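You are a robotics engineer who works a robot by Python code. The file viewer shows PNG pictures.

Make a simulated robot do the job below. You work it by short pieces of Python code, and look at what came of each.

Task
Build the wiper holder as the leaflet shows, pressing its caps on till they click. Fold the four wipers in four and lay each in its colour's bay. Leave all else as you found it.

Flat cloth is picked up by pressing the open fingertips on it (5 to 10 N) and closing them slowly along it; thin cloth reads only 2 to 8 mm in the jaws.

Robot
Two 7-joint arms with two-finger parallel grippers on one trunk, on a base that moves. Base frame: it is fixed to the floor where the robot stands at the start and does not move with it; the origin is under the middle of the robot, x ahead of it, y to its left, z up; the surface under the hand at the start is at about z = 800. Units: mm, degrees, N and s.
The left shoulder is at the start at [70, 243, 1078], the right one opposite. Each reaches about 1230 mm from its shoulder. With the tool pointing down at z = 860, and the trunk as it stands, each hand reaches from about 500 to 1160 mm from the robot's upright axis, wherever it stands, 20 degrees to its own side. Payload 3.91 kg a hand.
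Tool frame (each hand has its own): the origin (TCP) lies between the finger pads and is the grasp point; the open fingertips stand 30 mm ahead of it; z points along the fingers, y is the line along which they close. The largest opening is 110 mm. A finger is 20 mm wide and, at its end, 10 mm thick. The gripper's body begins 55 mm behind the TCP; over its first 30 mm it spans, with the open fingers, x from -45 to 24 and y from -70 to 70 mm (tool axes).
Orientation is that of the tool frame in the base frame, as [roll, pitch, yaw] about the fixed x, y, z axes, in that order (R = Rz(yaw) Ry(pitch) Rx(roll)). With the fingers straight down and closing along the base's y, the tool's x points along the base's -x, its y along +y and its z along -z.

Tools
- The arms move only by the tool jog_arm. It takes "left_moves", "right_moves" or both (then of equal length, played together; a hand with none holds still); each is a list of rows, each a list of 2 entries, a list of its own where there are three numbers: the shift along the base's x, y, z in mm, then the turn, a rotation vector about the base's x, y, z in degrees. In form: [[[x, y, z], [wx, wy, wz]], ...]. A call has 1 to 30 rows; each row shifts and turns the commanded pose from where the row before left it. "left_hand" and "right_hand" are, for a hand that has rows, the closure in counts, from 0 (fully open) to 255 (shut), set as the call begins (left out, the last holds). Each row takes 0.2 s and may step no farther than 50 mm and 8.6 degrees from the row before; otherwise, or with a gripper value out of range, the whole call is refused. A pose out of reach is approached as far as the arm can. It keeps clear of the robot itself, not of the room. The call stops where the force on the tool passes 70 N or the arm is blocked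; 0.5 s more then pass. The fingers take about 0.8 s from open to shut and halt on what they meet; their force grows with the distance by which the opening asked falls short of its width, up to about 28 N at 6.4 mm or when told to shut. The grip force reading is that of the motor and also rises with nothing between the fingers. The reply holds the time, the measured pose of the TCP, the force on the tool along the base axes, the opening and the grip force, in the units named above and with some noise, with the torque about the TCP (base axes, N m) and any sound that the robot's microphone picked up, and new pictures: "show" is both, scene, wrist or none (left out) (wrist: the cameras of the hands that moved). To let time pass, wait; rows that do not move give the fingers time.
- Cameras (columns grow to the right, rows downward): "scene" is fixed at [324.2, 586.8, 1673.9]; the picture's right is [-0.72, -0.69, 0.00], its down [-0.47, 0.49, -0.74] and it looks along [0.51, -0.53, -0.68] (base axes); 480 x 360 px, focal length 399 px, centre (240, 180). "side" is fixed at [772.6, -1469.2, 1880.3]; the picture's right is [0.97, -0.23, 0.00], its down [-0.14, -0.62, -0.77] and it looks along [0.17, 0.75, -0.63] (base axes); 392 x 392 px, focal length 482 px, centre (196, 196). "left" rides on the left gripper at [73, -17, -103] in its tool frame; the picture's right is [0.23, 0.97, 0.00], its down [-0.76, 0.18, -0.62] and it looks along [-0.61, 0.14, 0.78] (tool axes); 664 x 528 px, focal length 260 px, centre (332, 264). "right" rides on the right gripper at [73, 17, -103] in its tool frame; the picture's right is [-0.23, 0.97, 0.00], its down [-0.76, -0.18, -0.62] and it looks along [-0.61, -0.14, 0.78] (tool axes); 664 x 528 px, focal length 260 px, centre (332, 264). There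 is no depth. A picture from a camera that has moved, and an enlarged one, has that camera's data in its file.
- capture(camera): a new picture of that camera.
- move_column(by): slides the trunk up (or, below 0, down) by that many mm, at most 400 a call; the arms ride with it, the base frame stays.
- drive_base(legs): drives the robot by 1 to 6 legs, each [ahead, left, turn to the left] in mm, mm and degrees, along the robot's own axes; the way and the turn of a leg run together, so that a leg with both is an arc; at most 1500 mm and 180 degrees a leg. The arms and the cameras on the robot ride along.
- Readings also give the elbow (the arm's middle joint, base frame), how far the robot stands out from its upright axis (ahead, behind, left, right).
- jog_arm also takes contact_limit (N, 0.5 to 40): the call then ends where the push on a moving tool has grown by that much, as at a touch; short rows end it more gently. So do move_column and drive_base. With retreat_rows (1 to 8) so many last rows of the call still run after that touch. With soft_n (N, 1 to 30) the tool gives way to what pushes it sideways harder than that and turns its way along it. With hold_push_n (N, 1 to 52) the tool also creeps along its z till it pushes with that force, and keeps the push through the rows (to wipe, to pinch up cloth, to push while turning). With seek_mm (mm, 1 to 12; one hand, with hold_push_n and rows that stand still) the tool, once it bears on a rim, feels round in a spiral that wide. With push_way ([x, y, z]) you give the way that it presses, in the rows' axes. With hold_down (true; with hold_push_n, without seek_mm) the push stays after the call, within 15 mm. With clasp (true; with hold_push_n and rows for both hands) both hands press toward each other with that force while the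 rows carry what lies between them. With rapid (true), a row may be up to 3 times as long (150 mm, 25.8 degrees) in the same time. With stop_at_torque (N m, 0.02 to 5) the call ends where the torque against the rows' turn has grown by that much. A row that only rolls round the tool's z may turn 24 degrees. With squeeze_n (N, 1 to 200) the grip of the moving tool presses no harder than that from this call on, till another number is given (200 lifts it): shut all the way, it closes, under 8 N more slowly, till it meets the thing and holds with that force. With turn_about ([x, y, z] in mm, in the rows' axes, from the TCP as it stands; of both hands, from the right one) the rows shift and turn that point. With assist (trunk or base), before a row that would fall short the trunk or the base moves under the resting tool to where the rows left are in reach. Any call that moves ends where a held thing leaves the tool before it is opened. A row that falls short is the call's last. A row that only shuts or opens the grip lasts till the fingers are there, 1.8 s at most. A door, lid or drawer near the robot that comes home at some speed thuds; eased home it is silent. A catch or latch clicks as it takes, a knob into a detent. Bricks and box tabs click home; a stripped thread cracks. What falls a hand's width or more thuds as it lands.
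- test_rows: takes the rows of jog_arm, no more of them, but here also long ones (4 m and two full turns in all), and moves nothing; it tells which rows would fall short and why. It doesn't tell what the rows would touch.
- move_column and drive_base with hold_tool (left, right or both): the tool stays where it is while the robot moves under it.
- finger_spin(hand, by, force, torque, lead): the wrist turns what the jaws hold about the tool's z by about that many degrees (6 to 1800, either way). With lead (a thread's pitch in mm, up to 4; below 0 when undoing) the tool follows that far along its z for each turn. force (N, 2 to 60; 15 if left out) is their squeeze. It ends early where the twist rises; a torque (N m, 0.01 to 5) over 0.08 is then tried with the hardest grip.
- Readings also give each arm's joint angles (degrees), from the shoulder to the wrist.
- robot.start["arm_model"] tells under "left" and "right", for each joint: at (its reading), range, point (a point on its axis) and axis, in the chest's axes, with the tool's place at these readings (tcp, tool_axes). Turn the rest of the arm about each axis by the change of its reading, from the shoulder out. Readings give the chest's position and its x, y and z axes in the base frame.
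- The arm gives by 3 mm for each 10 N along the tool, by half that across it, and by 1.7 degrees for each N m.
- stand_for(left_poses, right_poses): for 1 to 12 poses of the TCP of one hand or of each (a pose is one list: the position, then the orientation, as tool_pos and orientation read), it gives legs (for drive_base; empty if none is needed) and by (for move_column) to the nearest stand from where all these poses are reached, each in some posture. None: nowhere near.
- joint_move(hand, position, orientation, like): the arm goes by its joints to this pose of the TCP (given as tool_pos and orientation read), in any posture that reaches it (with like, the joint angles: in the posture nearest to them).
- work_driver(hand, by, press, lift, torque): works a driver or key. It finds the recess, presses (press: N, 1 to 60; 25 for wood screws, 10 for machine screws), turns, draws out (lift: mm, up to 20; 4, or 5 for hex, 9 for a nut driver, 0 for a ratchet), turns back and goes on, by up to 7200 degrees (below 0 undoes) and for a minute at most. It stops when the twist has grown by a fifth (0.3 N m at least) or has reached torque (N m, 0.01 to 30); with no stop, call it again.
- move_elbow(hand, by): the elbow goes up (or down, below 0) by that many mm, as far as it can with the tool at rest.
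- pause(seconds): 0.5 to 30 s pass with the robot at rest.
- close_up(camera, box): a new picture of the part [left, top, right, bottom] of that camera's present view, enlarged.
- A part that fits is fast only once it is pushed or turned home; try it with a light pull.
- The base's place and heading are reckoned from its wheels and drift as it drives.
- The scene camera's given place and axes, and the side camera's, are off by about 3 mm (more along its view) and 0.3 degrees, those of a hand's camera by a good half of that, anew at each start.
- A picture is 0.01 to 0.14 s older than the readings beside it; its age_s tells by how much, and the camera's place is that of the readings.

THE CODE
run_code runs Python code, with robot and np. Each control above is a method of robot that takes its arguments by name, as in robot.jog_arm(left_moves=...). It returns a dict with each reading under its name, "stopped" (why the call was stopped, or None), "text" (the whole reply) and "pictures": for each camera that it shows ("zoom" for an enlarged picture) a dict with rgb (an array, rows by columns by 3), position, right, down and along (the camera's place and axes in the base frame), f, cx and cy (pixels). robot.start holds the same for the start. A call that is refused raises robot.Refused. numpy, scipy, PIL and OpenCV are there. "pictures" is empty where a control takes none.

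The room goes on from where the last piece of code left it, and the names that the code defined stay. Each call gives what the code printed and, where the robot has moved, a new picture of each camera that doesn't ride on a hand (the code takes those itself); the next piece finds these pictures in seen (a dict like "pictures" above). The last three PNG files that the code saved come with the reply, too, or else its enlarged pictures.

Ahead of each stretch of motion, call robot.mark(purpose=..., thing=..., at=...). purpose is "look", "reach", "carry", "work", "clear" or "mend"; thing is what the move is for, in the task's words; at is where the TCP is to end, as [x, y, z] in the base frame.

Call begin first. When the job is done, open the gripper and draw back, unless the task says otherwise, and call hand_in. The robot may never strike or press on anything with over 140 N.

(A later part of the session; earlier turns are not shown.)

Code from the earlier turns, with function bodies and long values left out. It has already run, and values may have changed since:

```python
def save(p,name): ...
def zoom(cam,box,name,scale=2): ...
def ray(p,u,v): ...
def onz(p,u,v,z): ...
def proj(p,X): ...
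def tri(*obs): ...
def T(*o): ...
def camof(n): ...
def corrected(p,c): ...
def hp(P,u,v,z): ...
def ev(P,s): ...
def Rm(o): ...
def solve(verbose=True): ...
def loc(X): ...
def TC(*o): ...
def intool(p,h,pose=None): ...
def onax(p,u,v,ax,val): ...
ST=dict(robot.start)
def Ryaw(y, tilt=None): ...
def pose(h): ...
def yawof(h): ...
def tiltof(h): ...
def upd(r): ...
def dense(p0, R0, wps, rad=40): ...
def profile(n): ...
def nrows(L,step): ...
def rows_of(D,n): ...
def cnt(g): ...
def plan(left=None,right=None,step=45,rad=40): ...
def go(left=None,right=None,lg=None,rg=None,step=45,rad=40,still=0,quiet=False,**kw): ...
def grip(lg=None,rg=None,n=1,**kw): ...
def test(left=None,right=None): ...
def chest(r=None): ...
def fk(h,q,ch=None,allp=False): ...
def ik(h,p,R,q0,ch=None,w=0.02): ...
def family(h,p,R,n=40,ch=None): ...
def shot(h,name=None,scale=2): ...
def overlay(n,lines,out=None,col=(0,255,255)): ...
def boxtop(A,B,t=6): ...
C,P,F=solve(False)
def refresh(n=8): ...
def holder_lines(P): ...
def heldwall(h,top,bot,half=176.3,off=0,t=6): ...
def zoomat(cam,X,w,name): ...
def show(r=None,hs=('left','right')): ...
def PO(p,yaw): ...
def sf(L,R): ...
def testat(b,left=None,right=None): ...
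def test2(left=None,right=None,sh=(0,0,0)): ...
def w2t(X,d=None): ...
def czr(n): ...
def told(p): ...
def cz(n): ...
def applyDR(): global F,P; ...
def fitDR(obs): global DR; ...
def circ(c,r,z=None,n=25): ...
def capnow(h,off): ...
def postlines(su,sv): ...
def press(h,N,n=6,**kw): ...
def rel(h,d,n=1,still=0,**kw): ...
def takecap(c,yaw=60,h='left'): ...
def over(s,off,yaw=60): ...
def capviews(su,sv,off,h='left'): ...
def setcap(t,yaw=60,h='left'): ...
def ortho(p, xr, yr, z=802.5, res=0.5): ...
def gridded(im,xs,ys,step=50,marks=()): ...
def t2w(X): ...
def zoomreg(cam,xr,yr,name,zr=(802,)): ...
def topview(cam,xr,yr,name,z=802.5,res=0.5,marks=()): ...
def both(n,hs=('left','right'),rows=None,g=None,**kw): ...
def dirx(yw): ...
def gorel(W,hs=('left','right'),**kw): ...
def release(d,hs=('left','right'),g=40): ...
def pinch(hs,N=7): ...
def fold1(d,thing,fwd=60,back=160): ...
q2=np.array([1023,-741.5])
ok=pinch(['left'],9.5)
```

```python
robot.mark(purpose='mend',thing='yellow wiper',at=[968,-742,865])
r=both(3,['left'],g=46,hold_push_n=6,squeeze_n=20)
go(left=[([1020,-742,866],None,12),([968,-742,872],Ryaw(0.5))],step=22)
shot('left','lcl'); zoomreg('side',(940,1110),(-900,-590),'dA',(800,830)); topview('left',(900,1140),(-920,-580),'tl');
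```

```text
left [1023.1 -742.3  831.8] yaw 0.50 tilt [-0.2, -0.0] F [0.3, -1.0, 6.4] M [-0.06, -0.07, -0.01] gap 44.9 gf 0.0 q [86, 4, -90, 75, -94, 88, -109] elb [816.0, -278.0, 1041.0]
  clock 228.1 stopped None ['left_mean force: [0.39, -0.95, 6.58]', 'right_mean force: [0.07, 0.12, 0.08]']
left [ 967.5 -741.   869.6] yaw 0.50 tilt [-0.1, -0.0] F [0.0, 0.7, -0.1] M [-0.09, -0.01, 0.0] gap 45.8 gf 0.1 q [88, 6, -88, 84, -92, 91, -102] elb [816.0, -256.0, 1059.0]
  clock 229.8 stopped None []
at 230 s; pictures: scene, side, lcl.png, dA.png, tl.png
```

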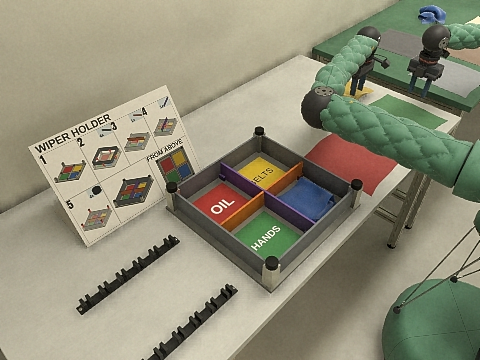

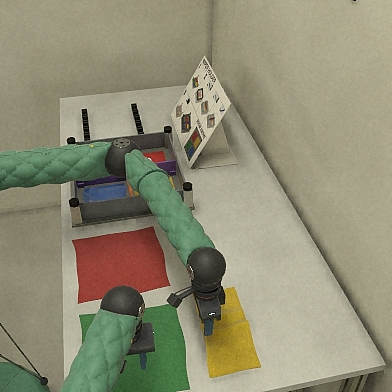

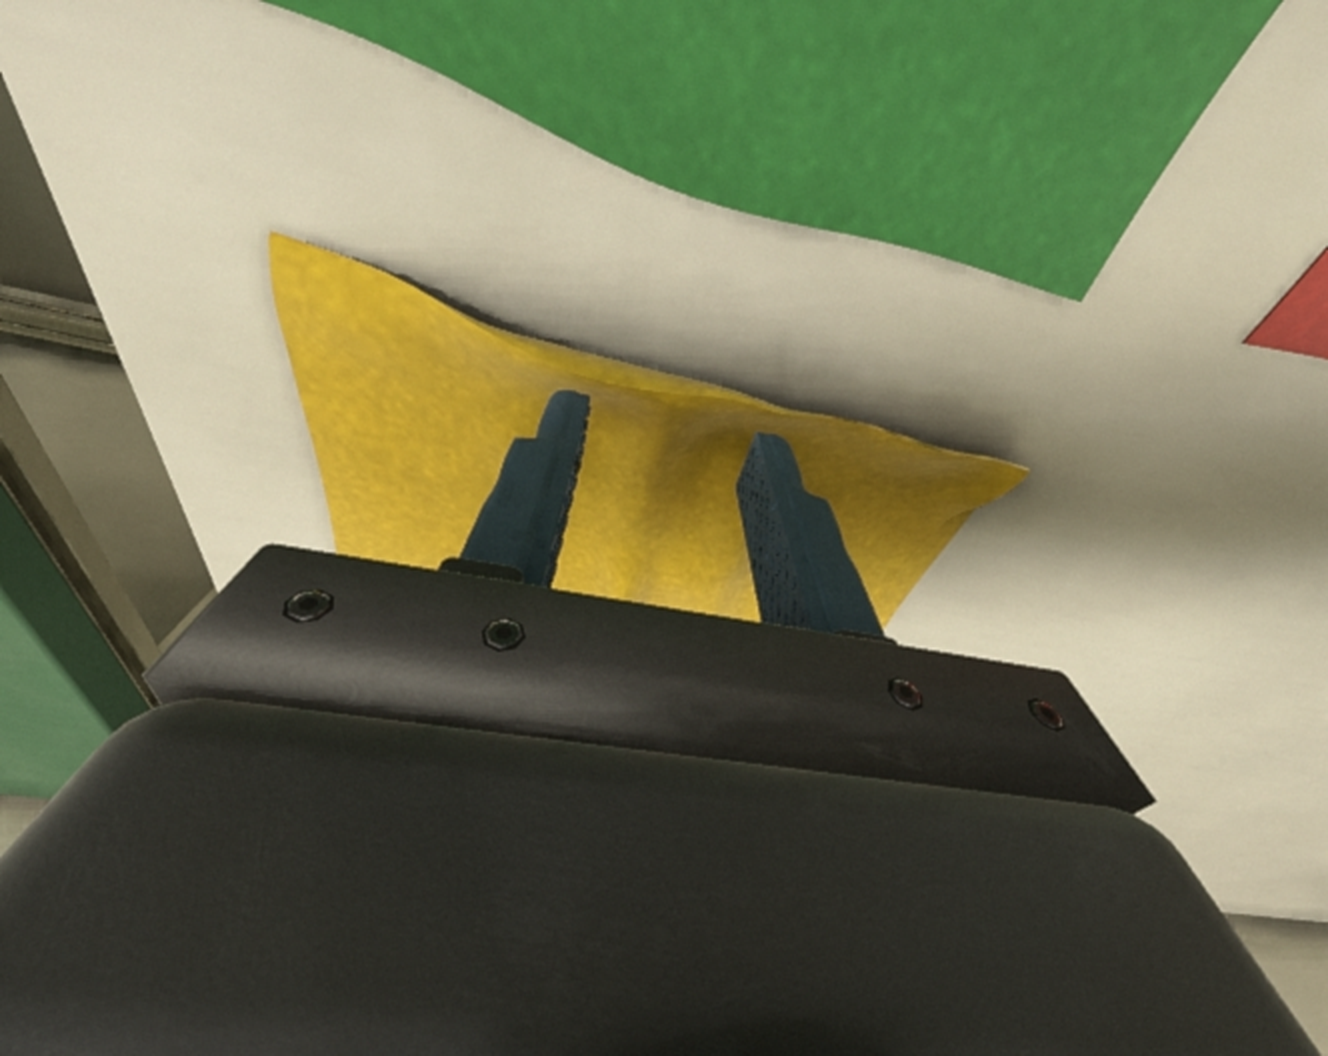

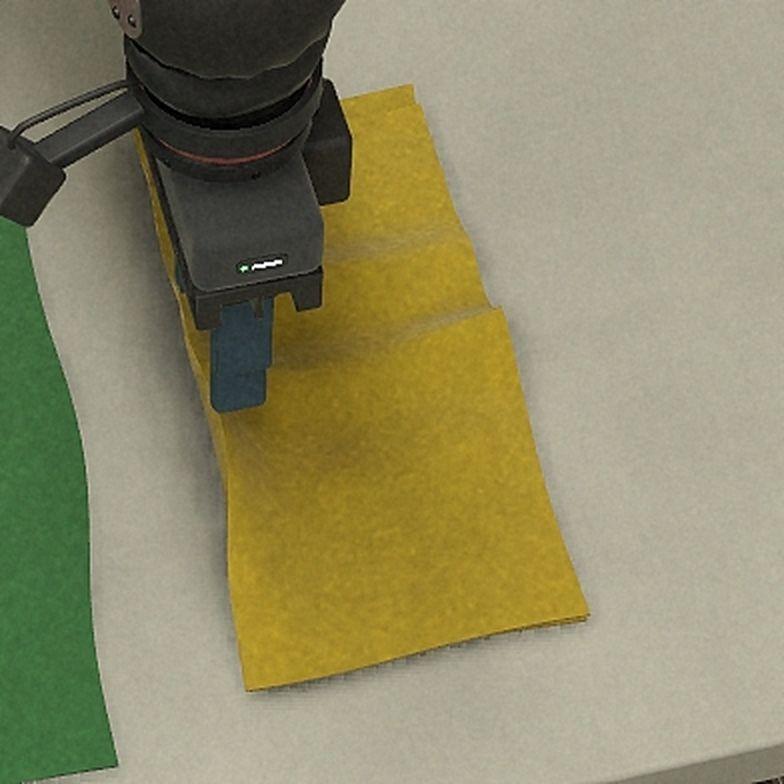

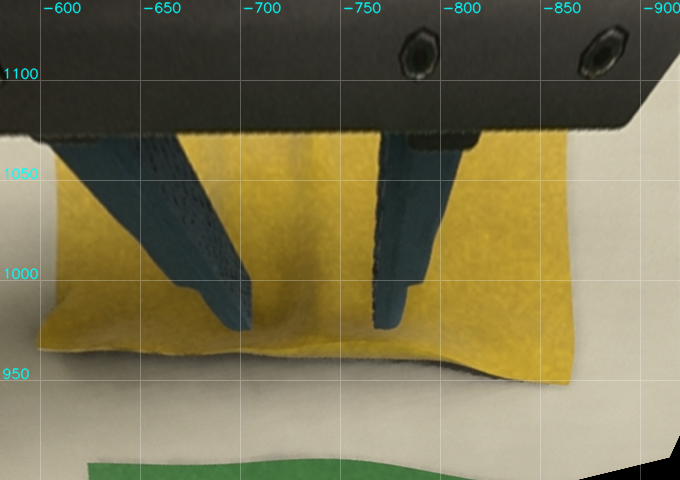

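```python
robot.mark(purpose='mend',thing='yellow wiper',at=[957,-737,832])
go(left=[([979,-737,850],Ryaw(0),6),([976,-737,840],None,5),([957,-737,837],None)],step=9,lg=58)
r=both(3,['left'],hold_push_n=7)
shot('left','lA')
if ST['left_wrist_force'][2]>4:
    r=both(3,['left'],g=0,hold_push_n=7,squeeze_n=20)
shot('left','lcl'); zoomreg('side',(930,1110),(-900,-590),'dA',(800,830));
```

```text
left [ 956.6 -737.8  837.1] yaw 0.00 tilt [0.4, -0.1] F [0.0, 0.6, -0.1] M [-0.06, -0.01, 0.0] gap 57.8 gf 0.0 q [87, 7, -90, 86, -94, 89, -101] elb [815.0, -252.0, 1043.0]
  clock 231.8 stopped None []
left [ 956.6 -737.8  831.8] yaw 0.00 tilt [0.3, -0.1] F [-0.4, 1.7, 6.2] M [-0.2, -0.04, 0.0] gap 57.7 gf 0.1 q [86, 7, -90, 86, -94, 89, -101] elb [815.0, -252.0, 1040.0]
  clock 232.7 stopped None ['left_mean force: [-0.01, 0.7, 1.37]', 'right_mean force: [0.34, 0.22, 0.12]']
left [ 957.1 -737.6  831.8] yaw -0.10 tilt [0.3, -0.2] F [1.0, 0.0, 8.8] M [-0.1, -0.03, -0.02] gap 3.2 gf 18.2 q [86, 7, -90, 86, -94, 89, -101] elb [815.0, -252.0, 1040.0]
  clock 235.6 stopped None ['left_mean force: [0.61, 0.67, 7.14]', 'right_mean force: [0.27, 0.18, 0.07]']
at 236 s; pictures: scene, side, lA.png, lcl.png, dA.png
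```

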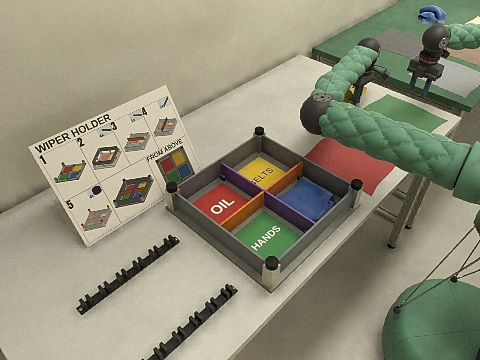

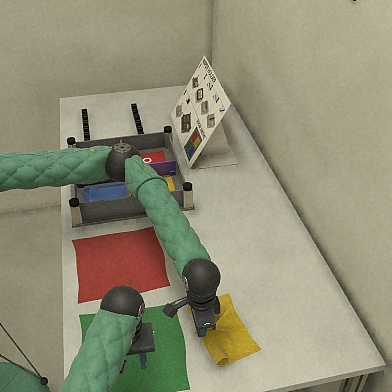

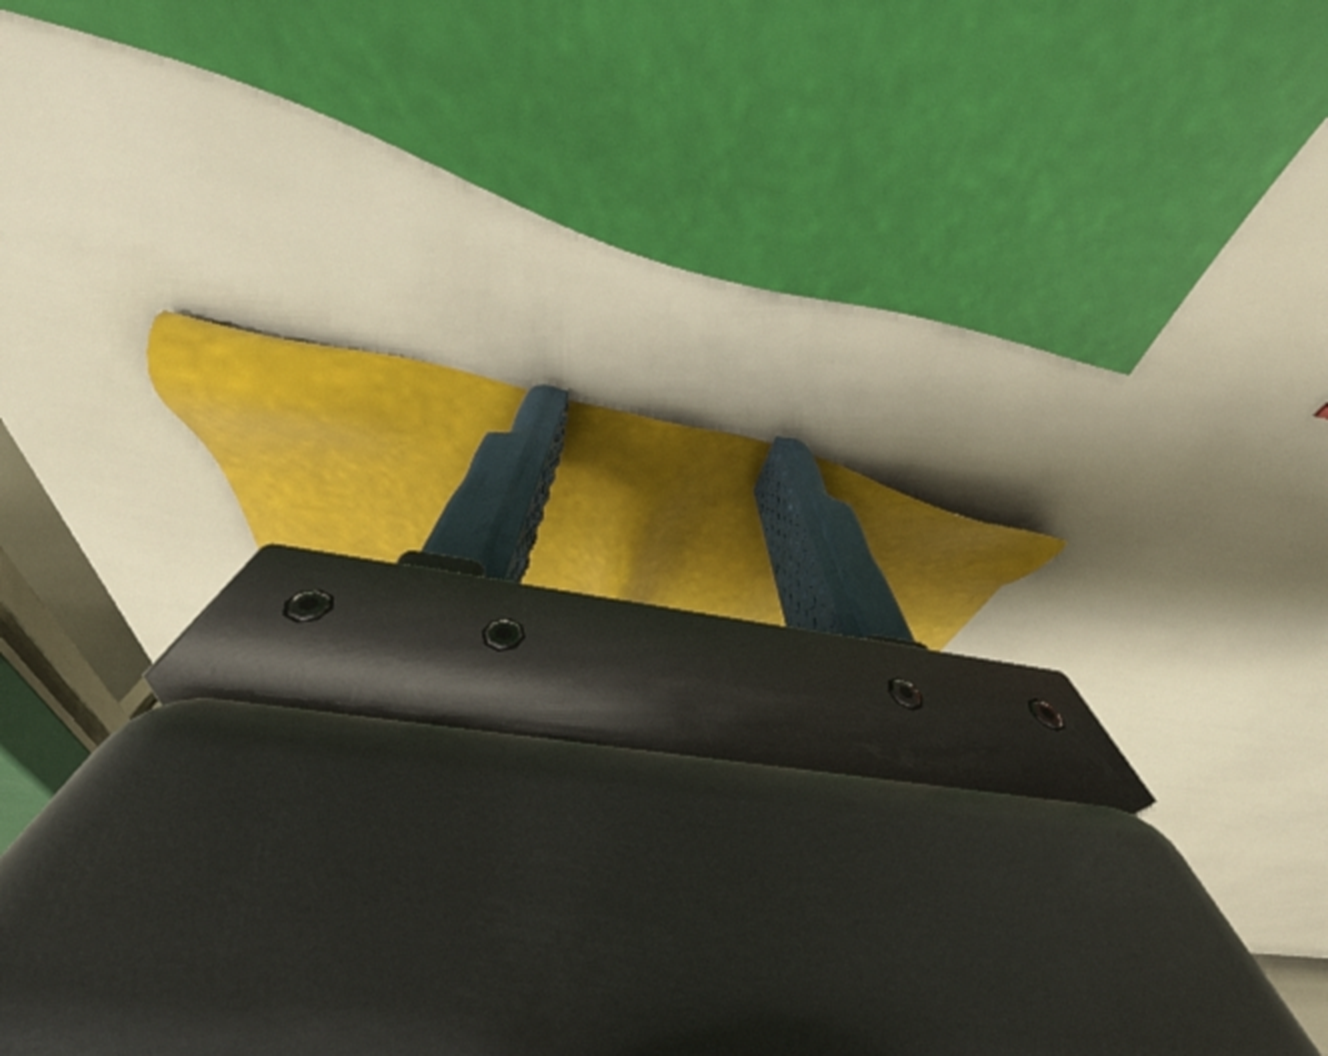

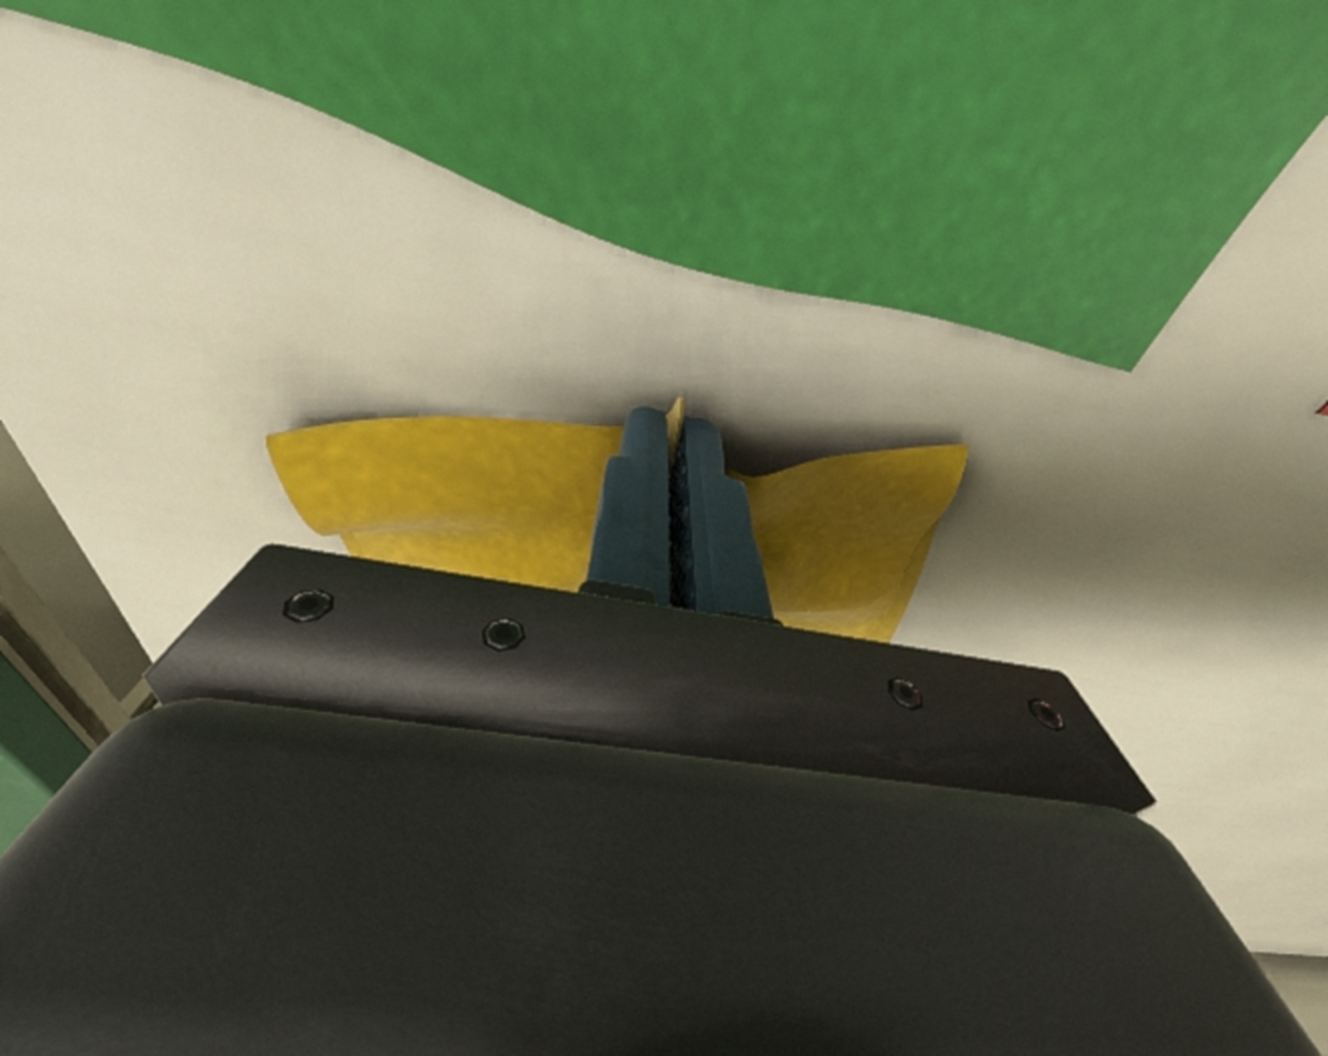

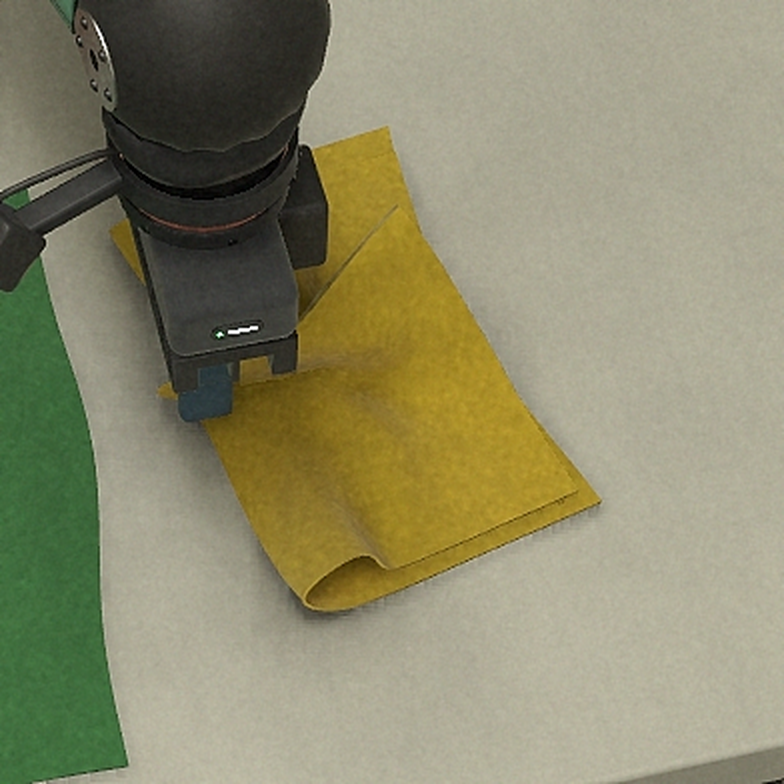

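```python
robot.mark(purpose='mend',thing='yellow wiper',at=[957,-738,885])
go(left=[([957,-738,888],None)],step=14)
shot('left','lcl'); zoomreg('side',(930,1110),(-870,-610),'dA',(800,880)); zoom('right',[0,150,200,400],'rA');
```

```text
left [ 957.1 -737.6  885.1] yaw -0.10 tilt [0.4, -0.1] F [0.3, 0.6, -0.2] M [-0.09, 0.03, -0.01] gap 3.2 gf 16.9 q [89, 7, -88, 86, -91, 92, -101] elb [816.0, -252.0, 1068.9]
  clock 237.4 stopped None []
at 238 s; pictures: scene, side, lcl.png, dA.png, rA.png
```

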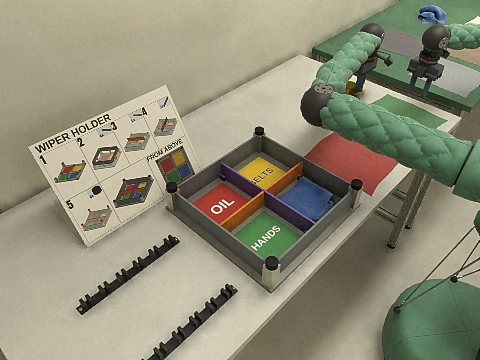

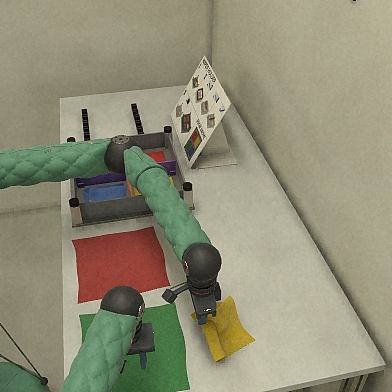

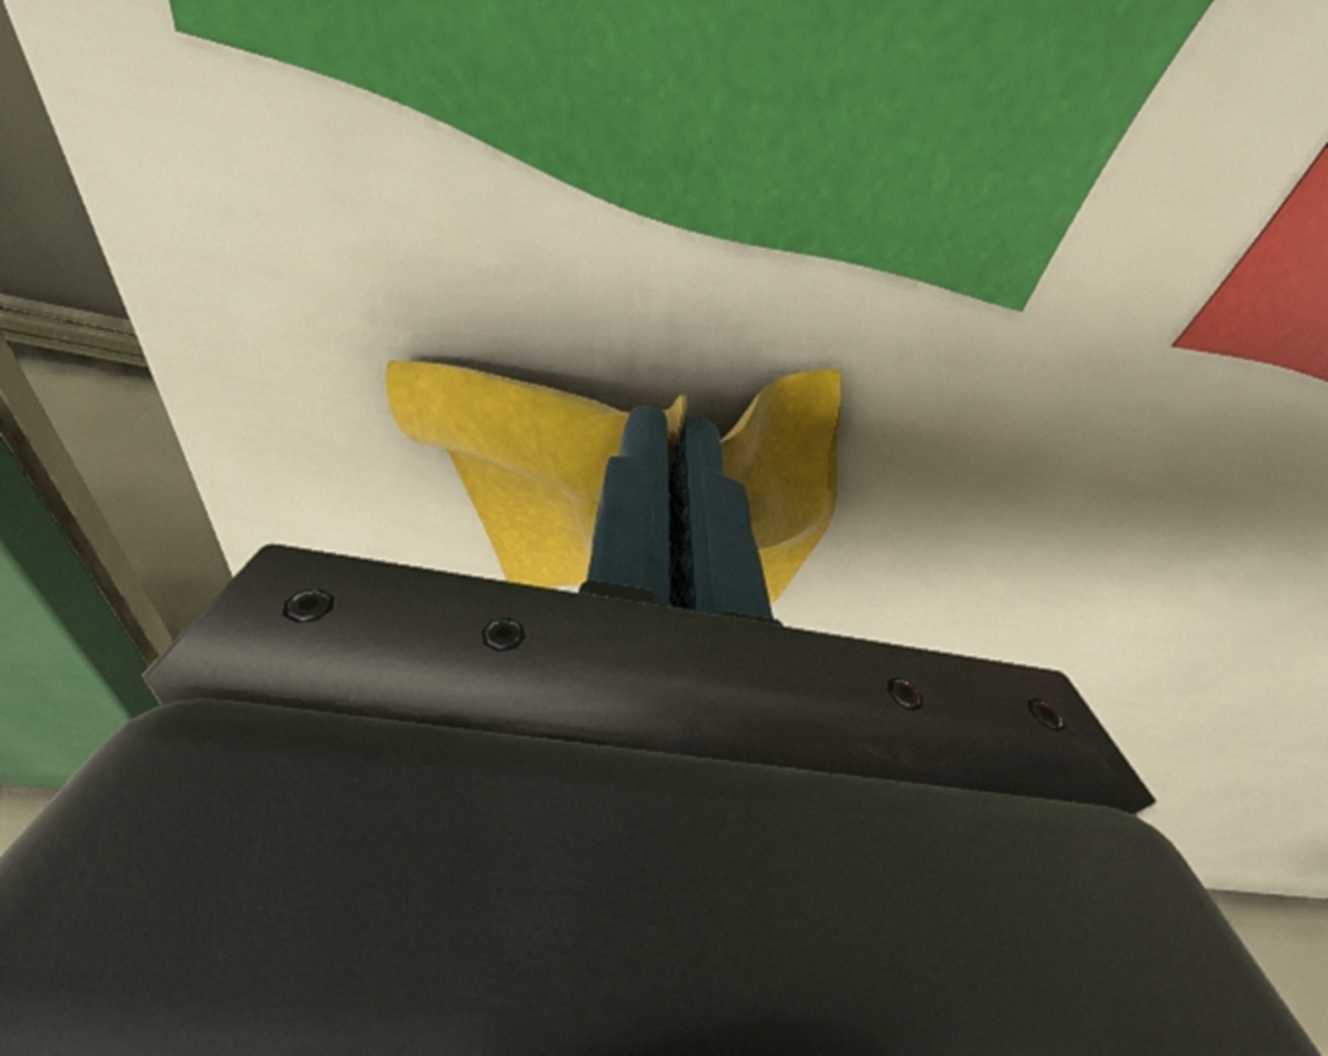

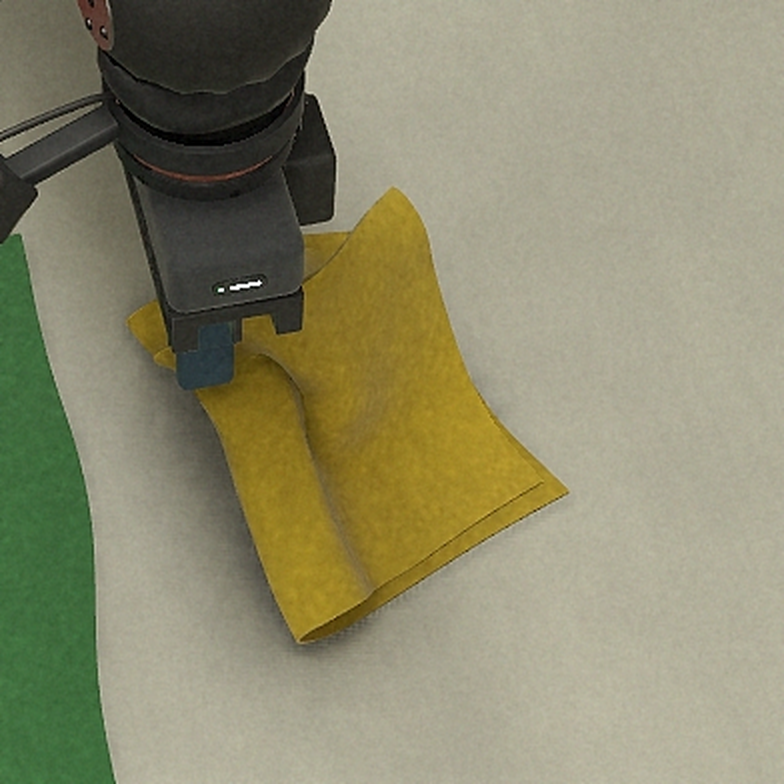

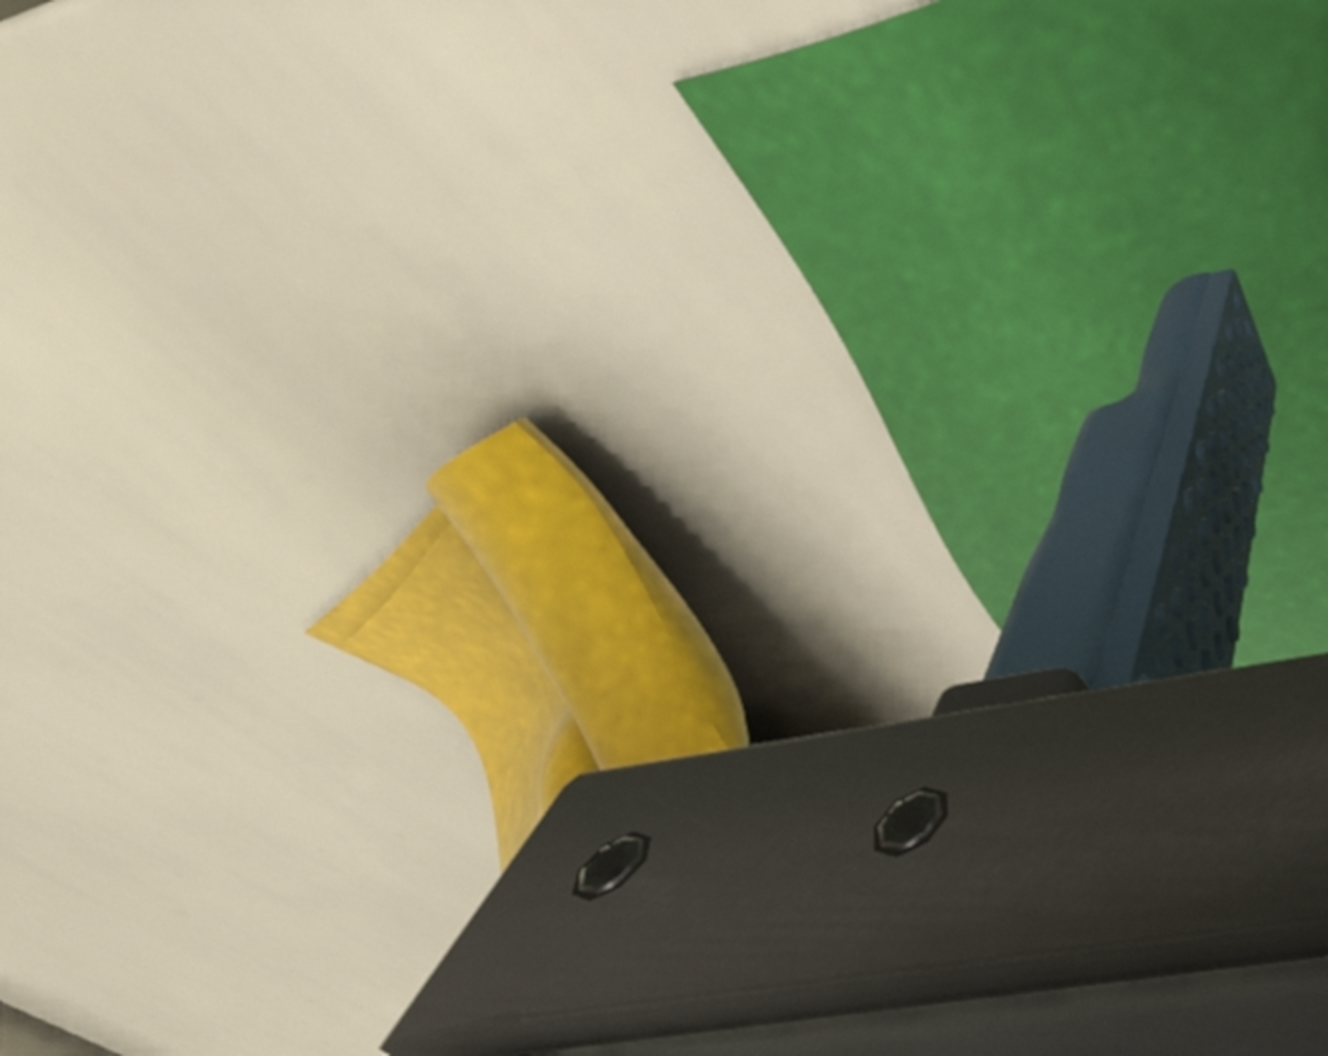

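```python
Rt=Ryaw(0,[0,40,0])
test2([((1000,-738,960),Ryaw(0,[0,25,0])),((1020,-738,1020),Rt)])
robot.mark(purpose='mend',thing='yellow wiper',at=[1020,-738,1020])
go(left=[([1000,-738,955],Ryaw(0,[0,28,0]),30),([1020,-738,1020],Rt)],step=24,still=2)
shot('left','lcl'); zoomreg('side',(900,1120),(-800,-680),'dA',(820,1020)); shot('right','rA');
```

```text
every row is in reach
left [1020.6 -739.  1020.1] yaw 0.20 tilt [0.07, 36.91] F [-0.4, 1.6, 0.2] M [-0.17, -0.08, 0.1] gap 3.1 gf 17.6 q [100, -4, -96, 50, -44, 113, -119] elb [804.0, -355.0, 1160.0]
  clock 240.8 stopped None ['left_mean force: [-0.51, 1.52, -0.13]', 'right_mean force: [0.18, -0.05, 0.17]']
at 242 s; pictures: scene, side, lcl.png, dA.png, rA.png
```

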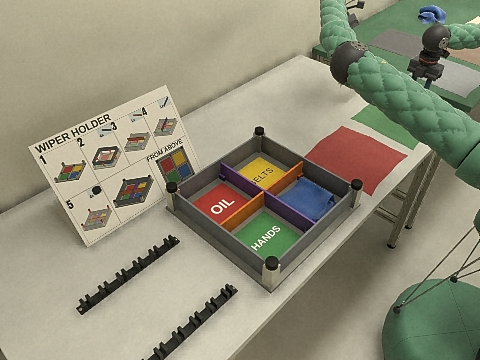

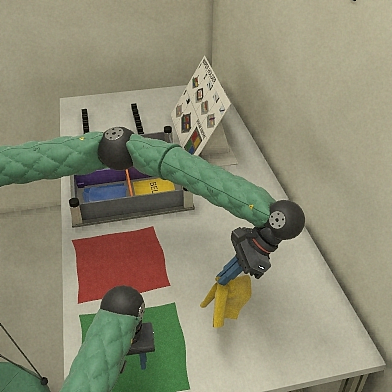

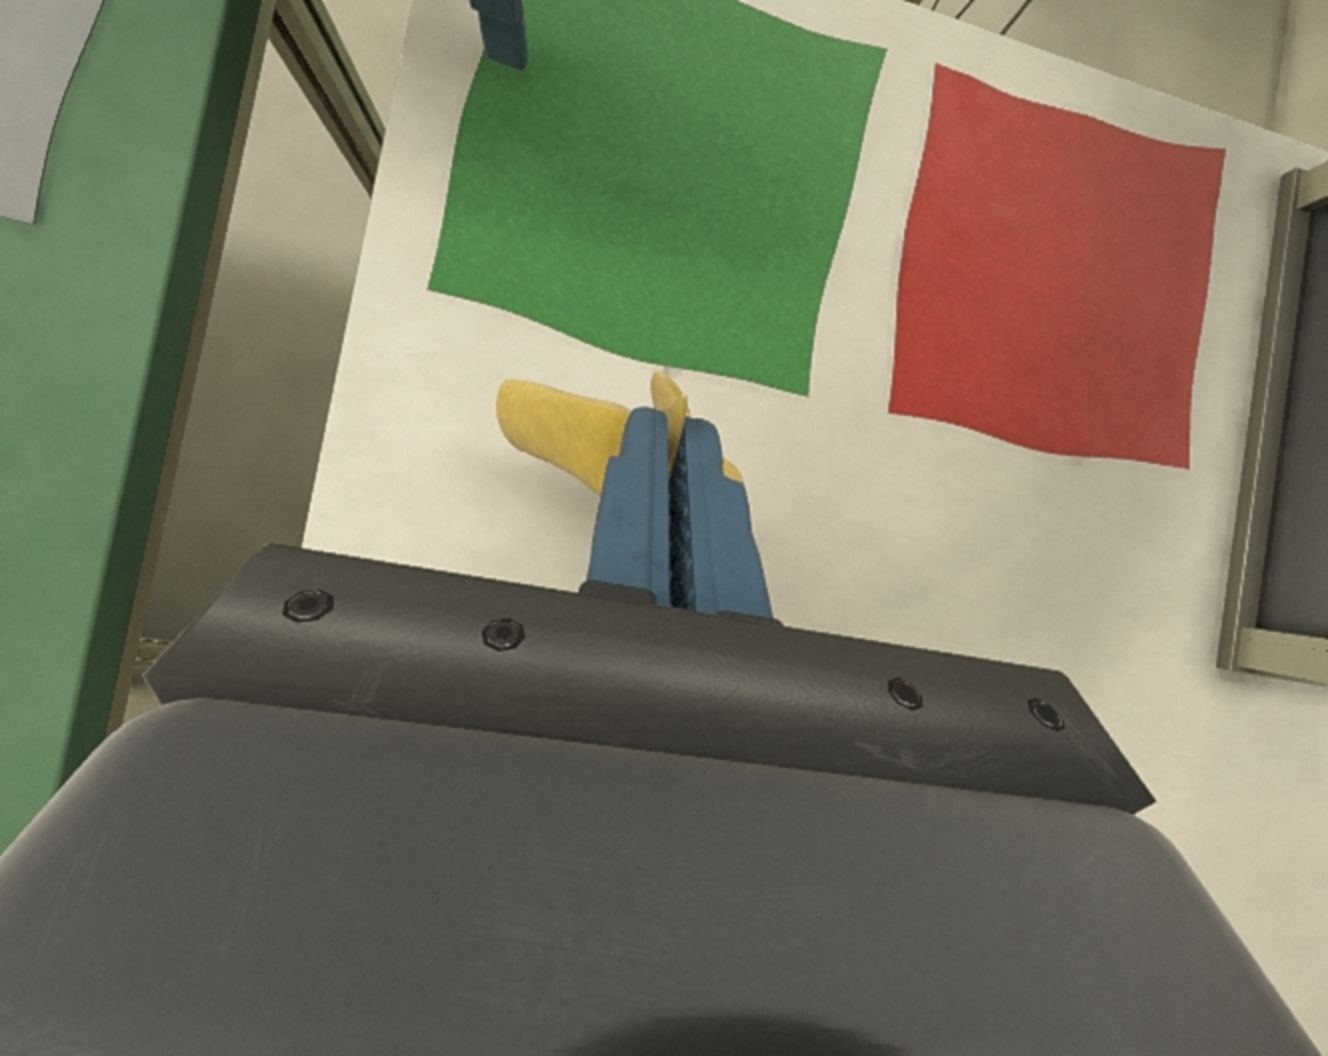

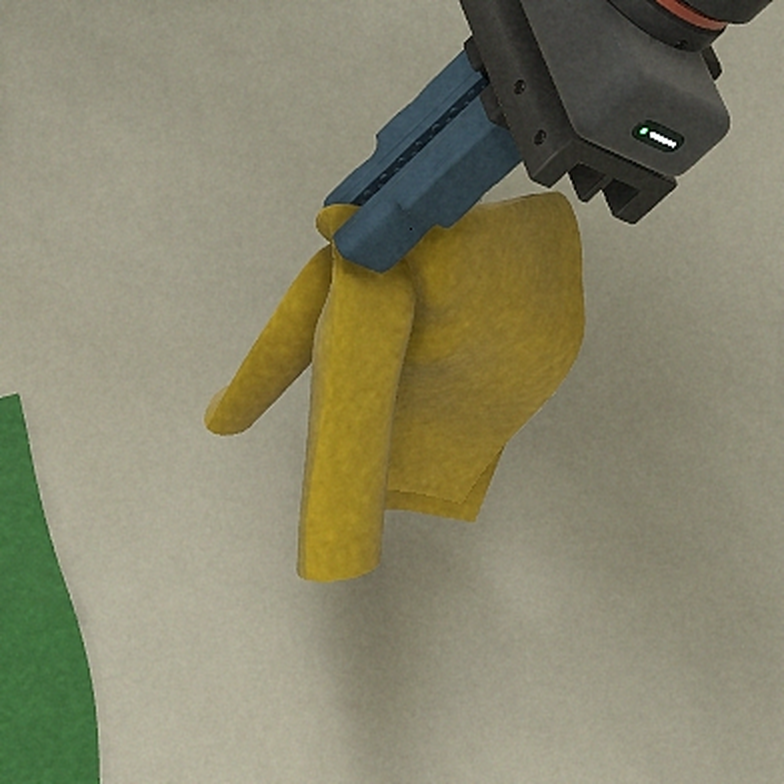

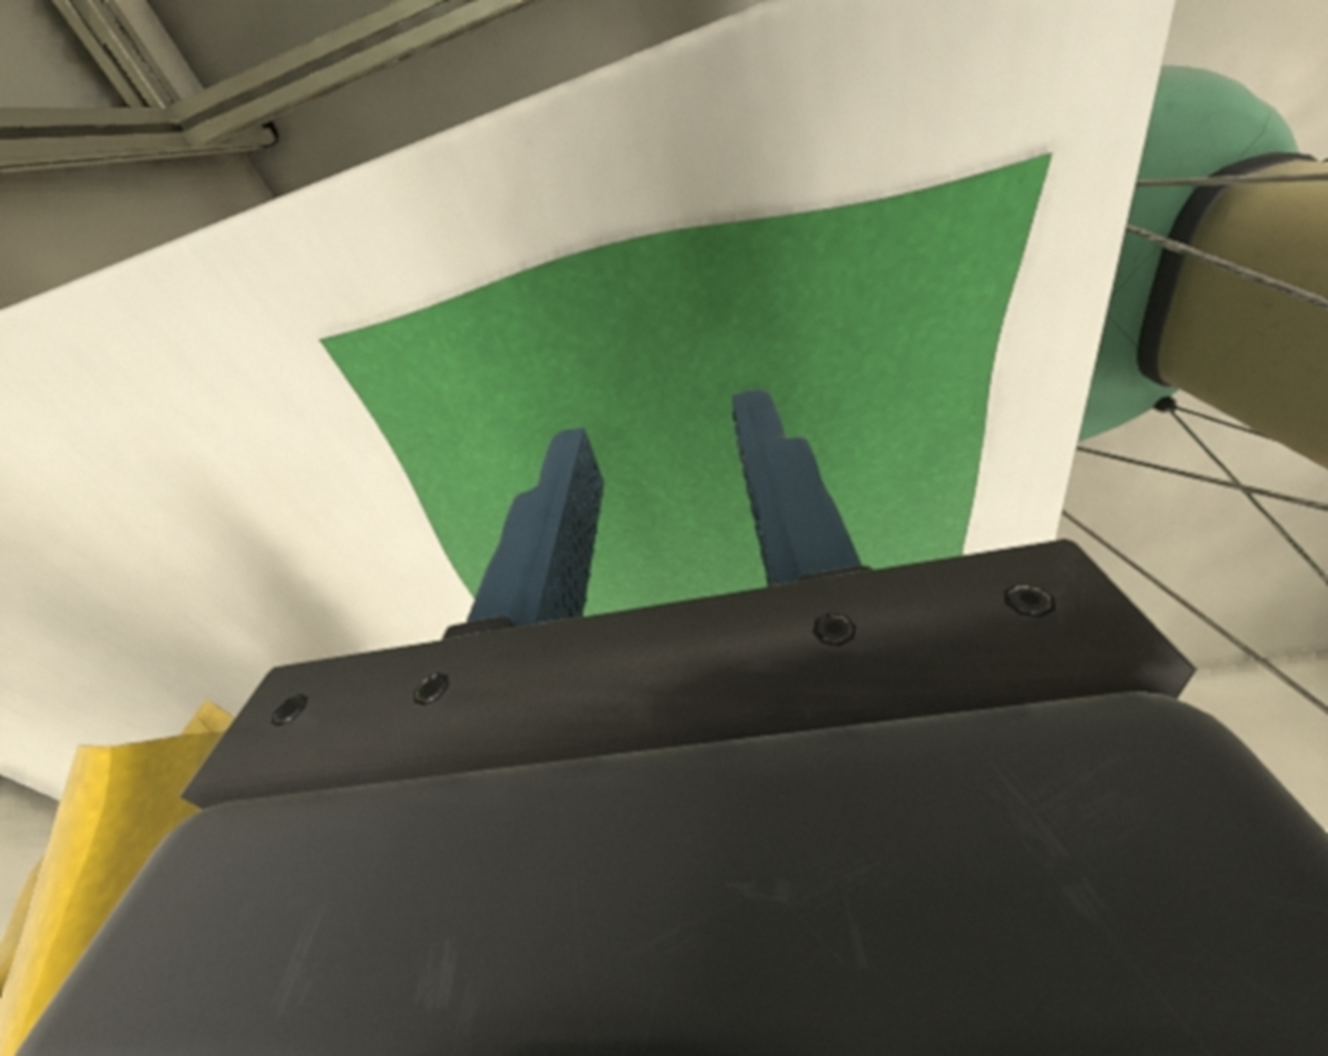

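```python
tcp=pose('left')[0]
def TT(*o):
    X,e=TC(*o); return (X-tcp).round(),e
print('-y tip crease',TT(('dA',300,576),('lcl',503,382)),TT(('dA',300,576),('rA',80,745)))
print('-y tip kink',TT(('dA',378,570),('lcl',503,435)))
print('+y tip',TT(('dA',208,428),('lcl',658,373)))
print('corner',TT(('dA',475,520),('rA',210,702)))
zoom('side',[190,265,262,337],'dB'); zoom('scene',[300,20,420,110],'sB'); zoom('right',[0,330,166,462],'rB');
```

```text
-y tip crease (array([ -49.,  -64., -106.]), [2.0, 2.0]) (array([ -52.,  -71., -100.]), [3.8, 3.8])
-y tip kink (array([ -25.,  -61., -111.]), [0.6, 0.6])
+y tip (array([ -66.,    1., -106.]), [0.3, 0.3])
corner (array([  28.,   -5., -175.]), [0.2, 0.2])
at 242 s; pictures: dB.png, sB.png, rB.png
```

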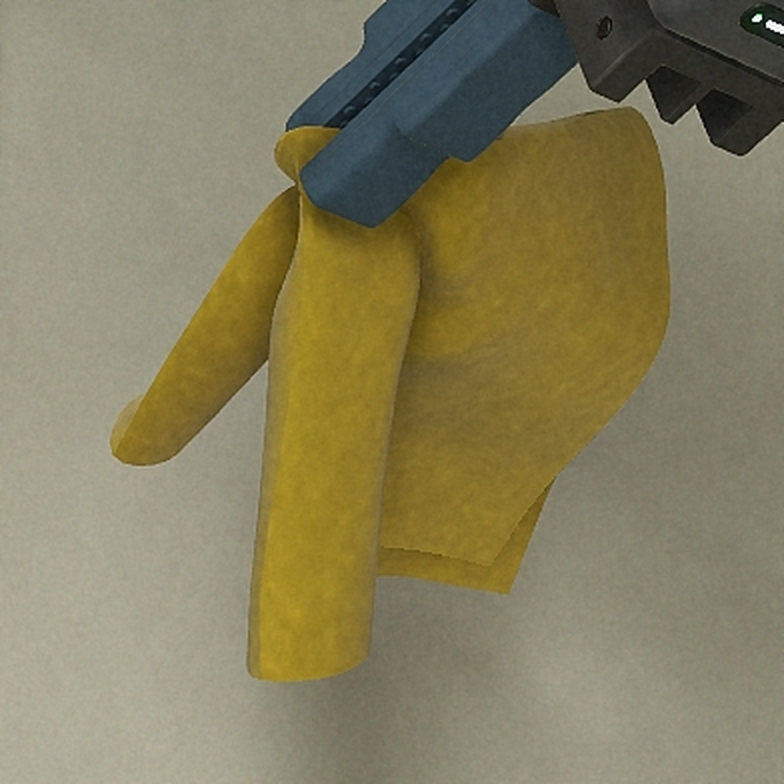

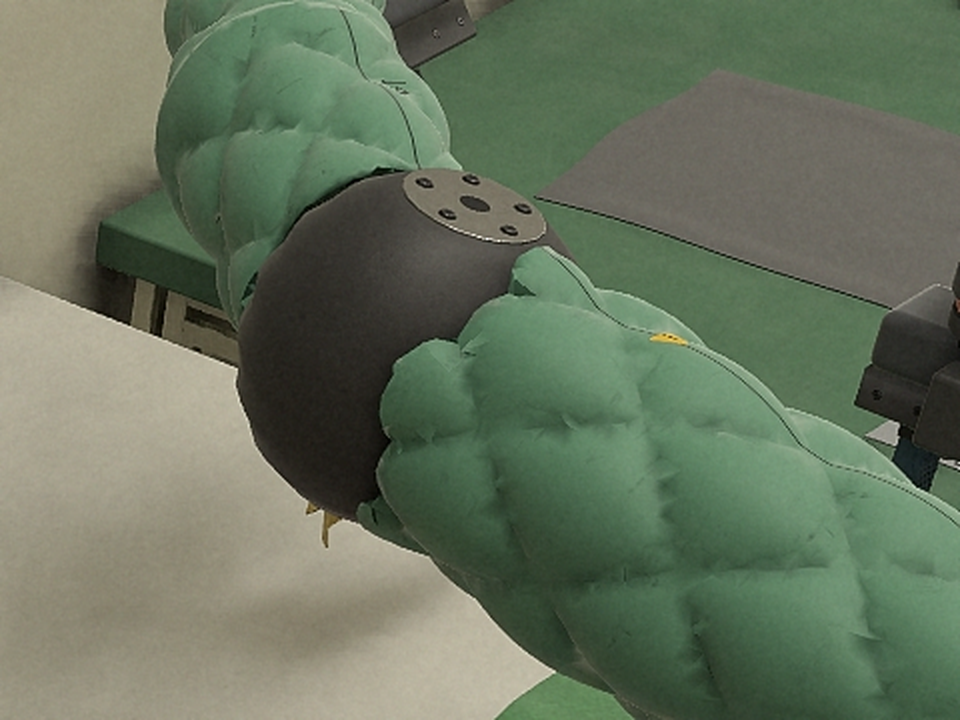

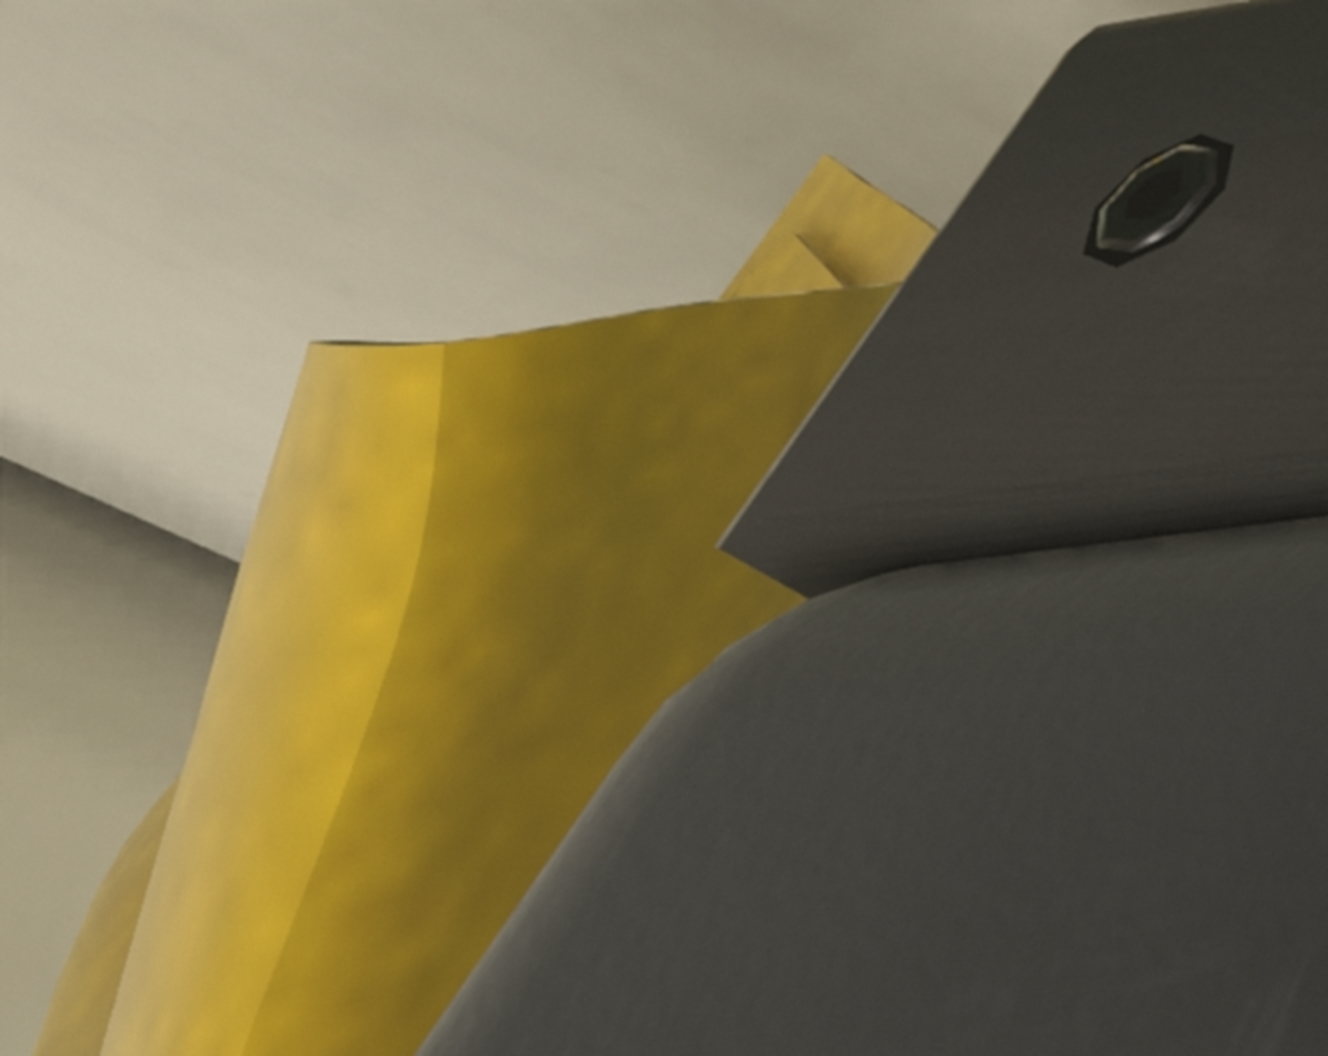

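```python
robot.mark(purpose='carry',thing='yellow wiper',at=hp(P,36,-45,853).tolist())
go(left=[([960,-560,1050],Ryaw(0,[0,25,0]),60),([880,-330,1060],Ryaw(0.3,[0,6,0]))],step=32,still=2)
shot('left','lcl'); zoomreg('side',(830,1030),(-400,-270),'dA',(880,1070)); zoomreg('scene',(830,1030),(-400,-270),'sA',(880,1070));
```

```text
left [ 879.2 -328.9 1060. ] yaw 0.20 tilt [-0.22, 5.99] F [-0.2, 0.5, 0.0] M [-0.07, -0.02, -0.02] gap 3.2 gf 17.7 q [113, 48, -98, 112, -68, 95, -116] elb [632.0, 101.0, 1219.0]
  clock 245.8 stopped None ['left_mean force: [-0.22, 0.85, -0.07]', 'right_mean force: [0.11, -0.05, 0.11]']
at 246 s; pictures: scene, side, lcl.png, dA.png, sA.png
```

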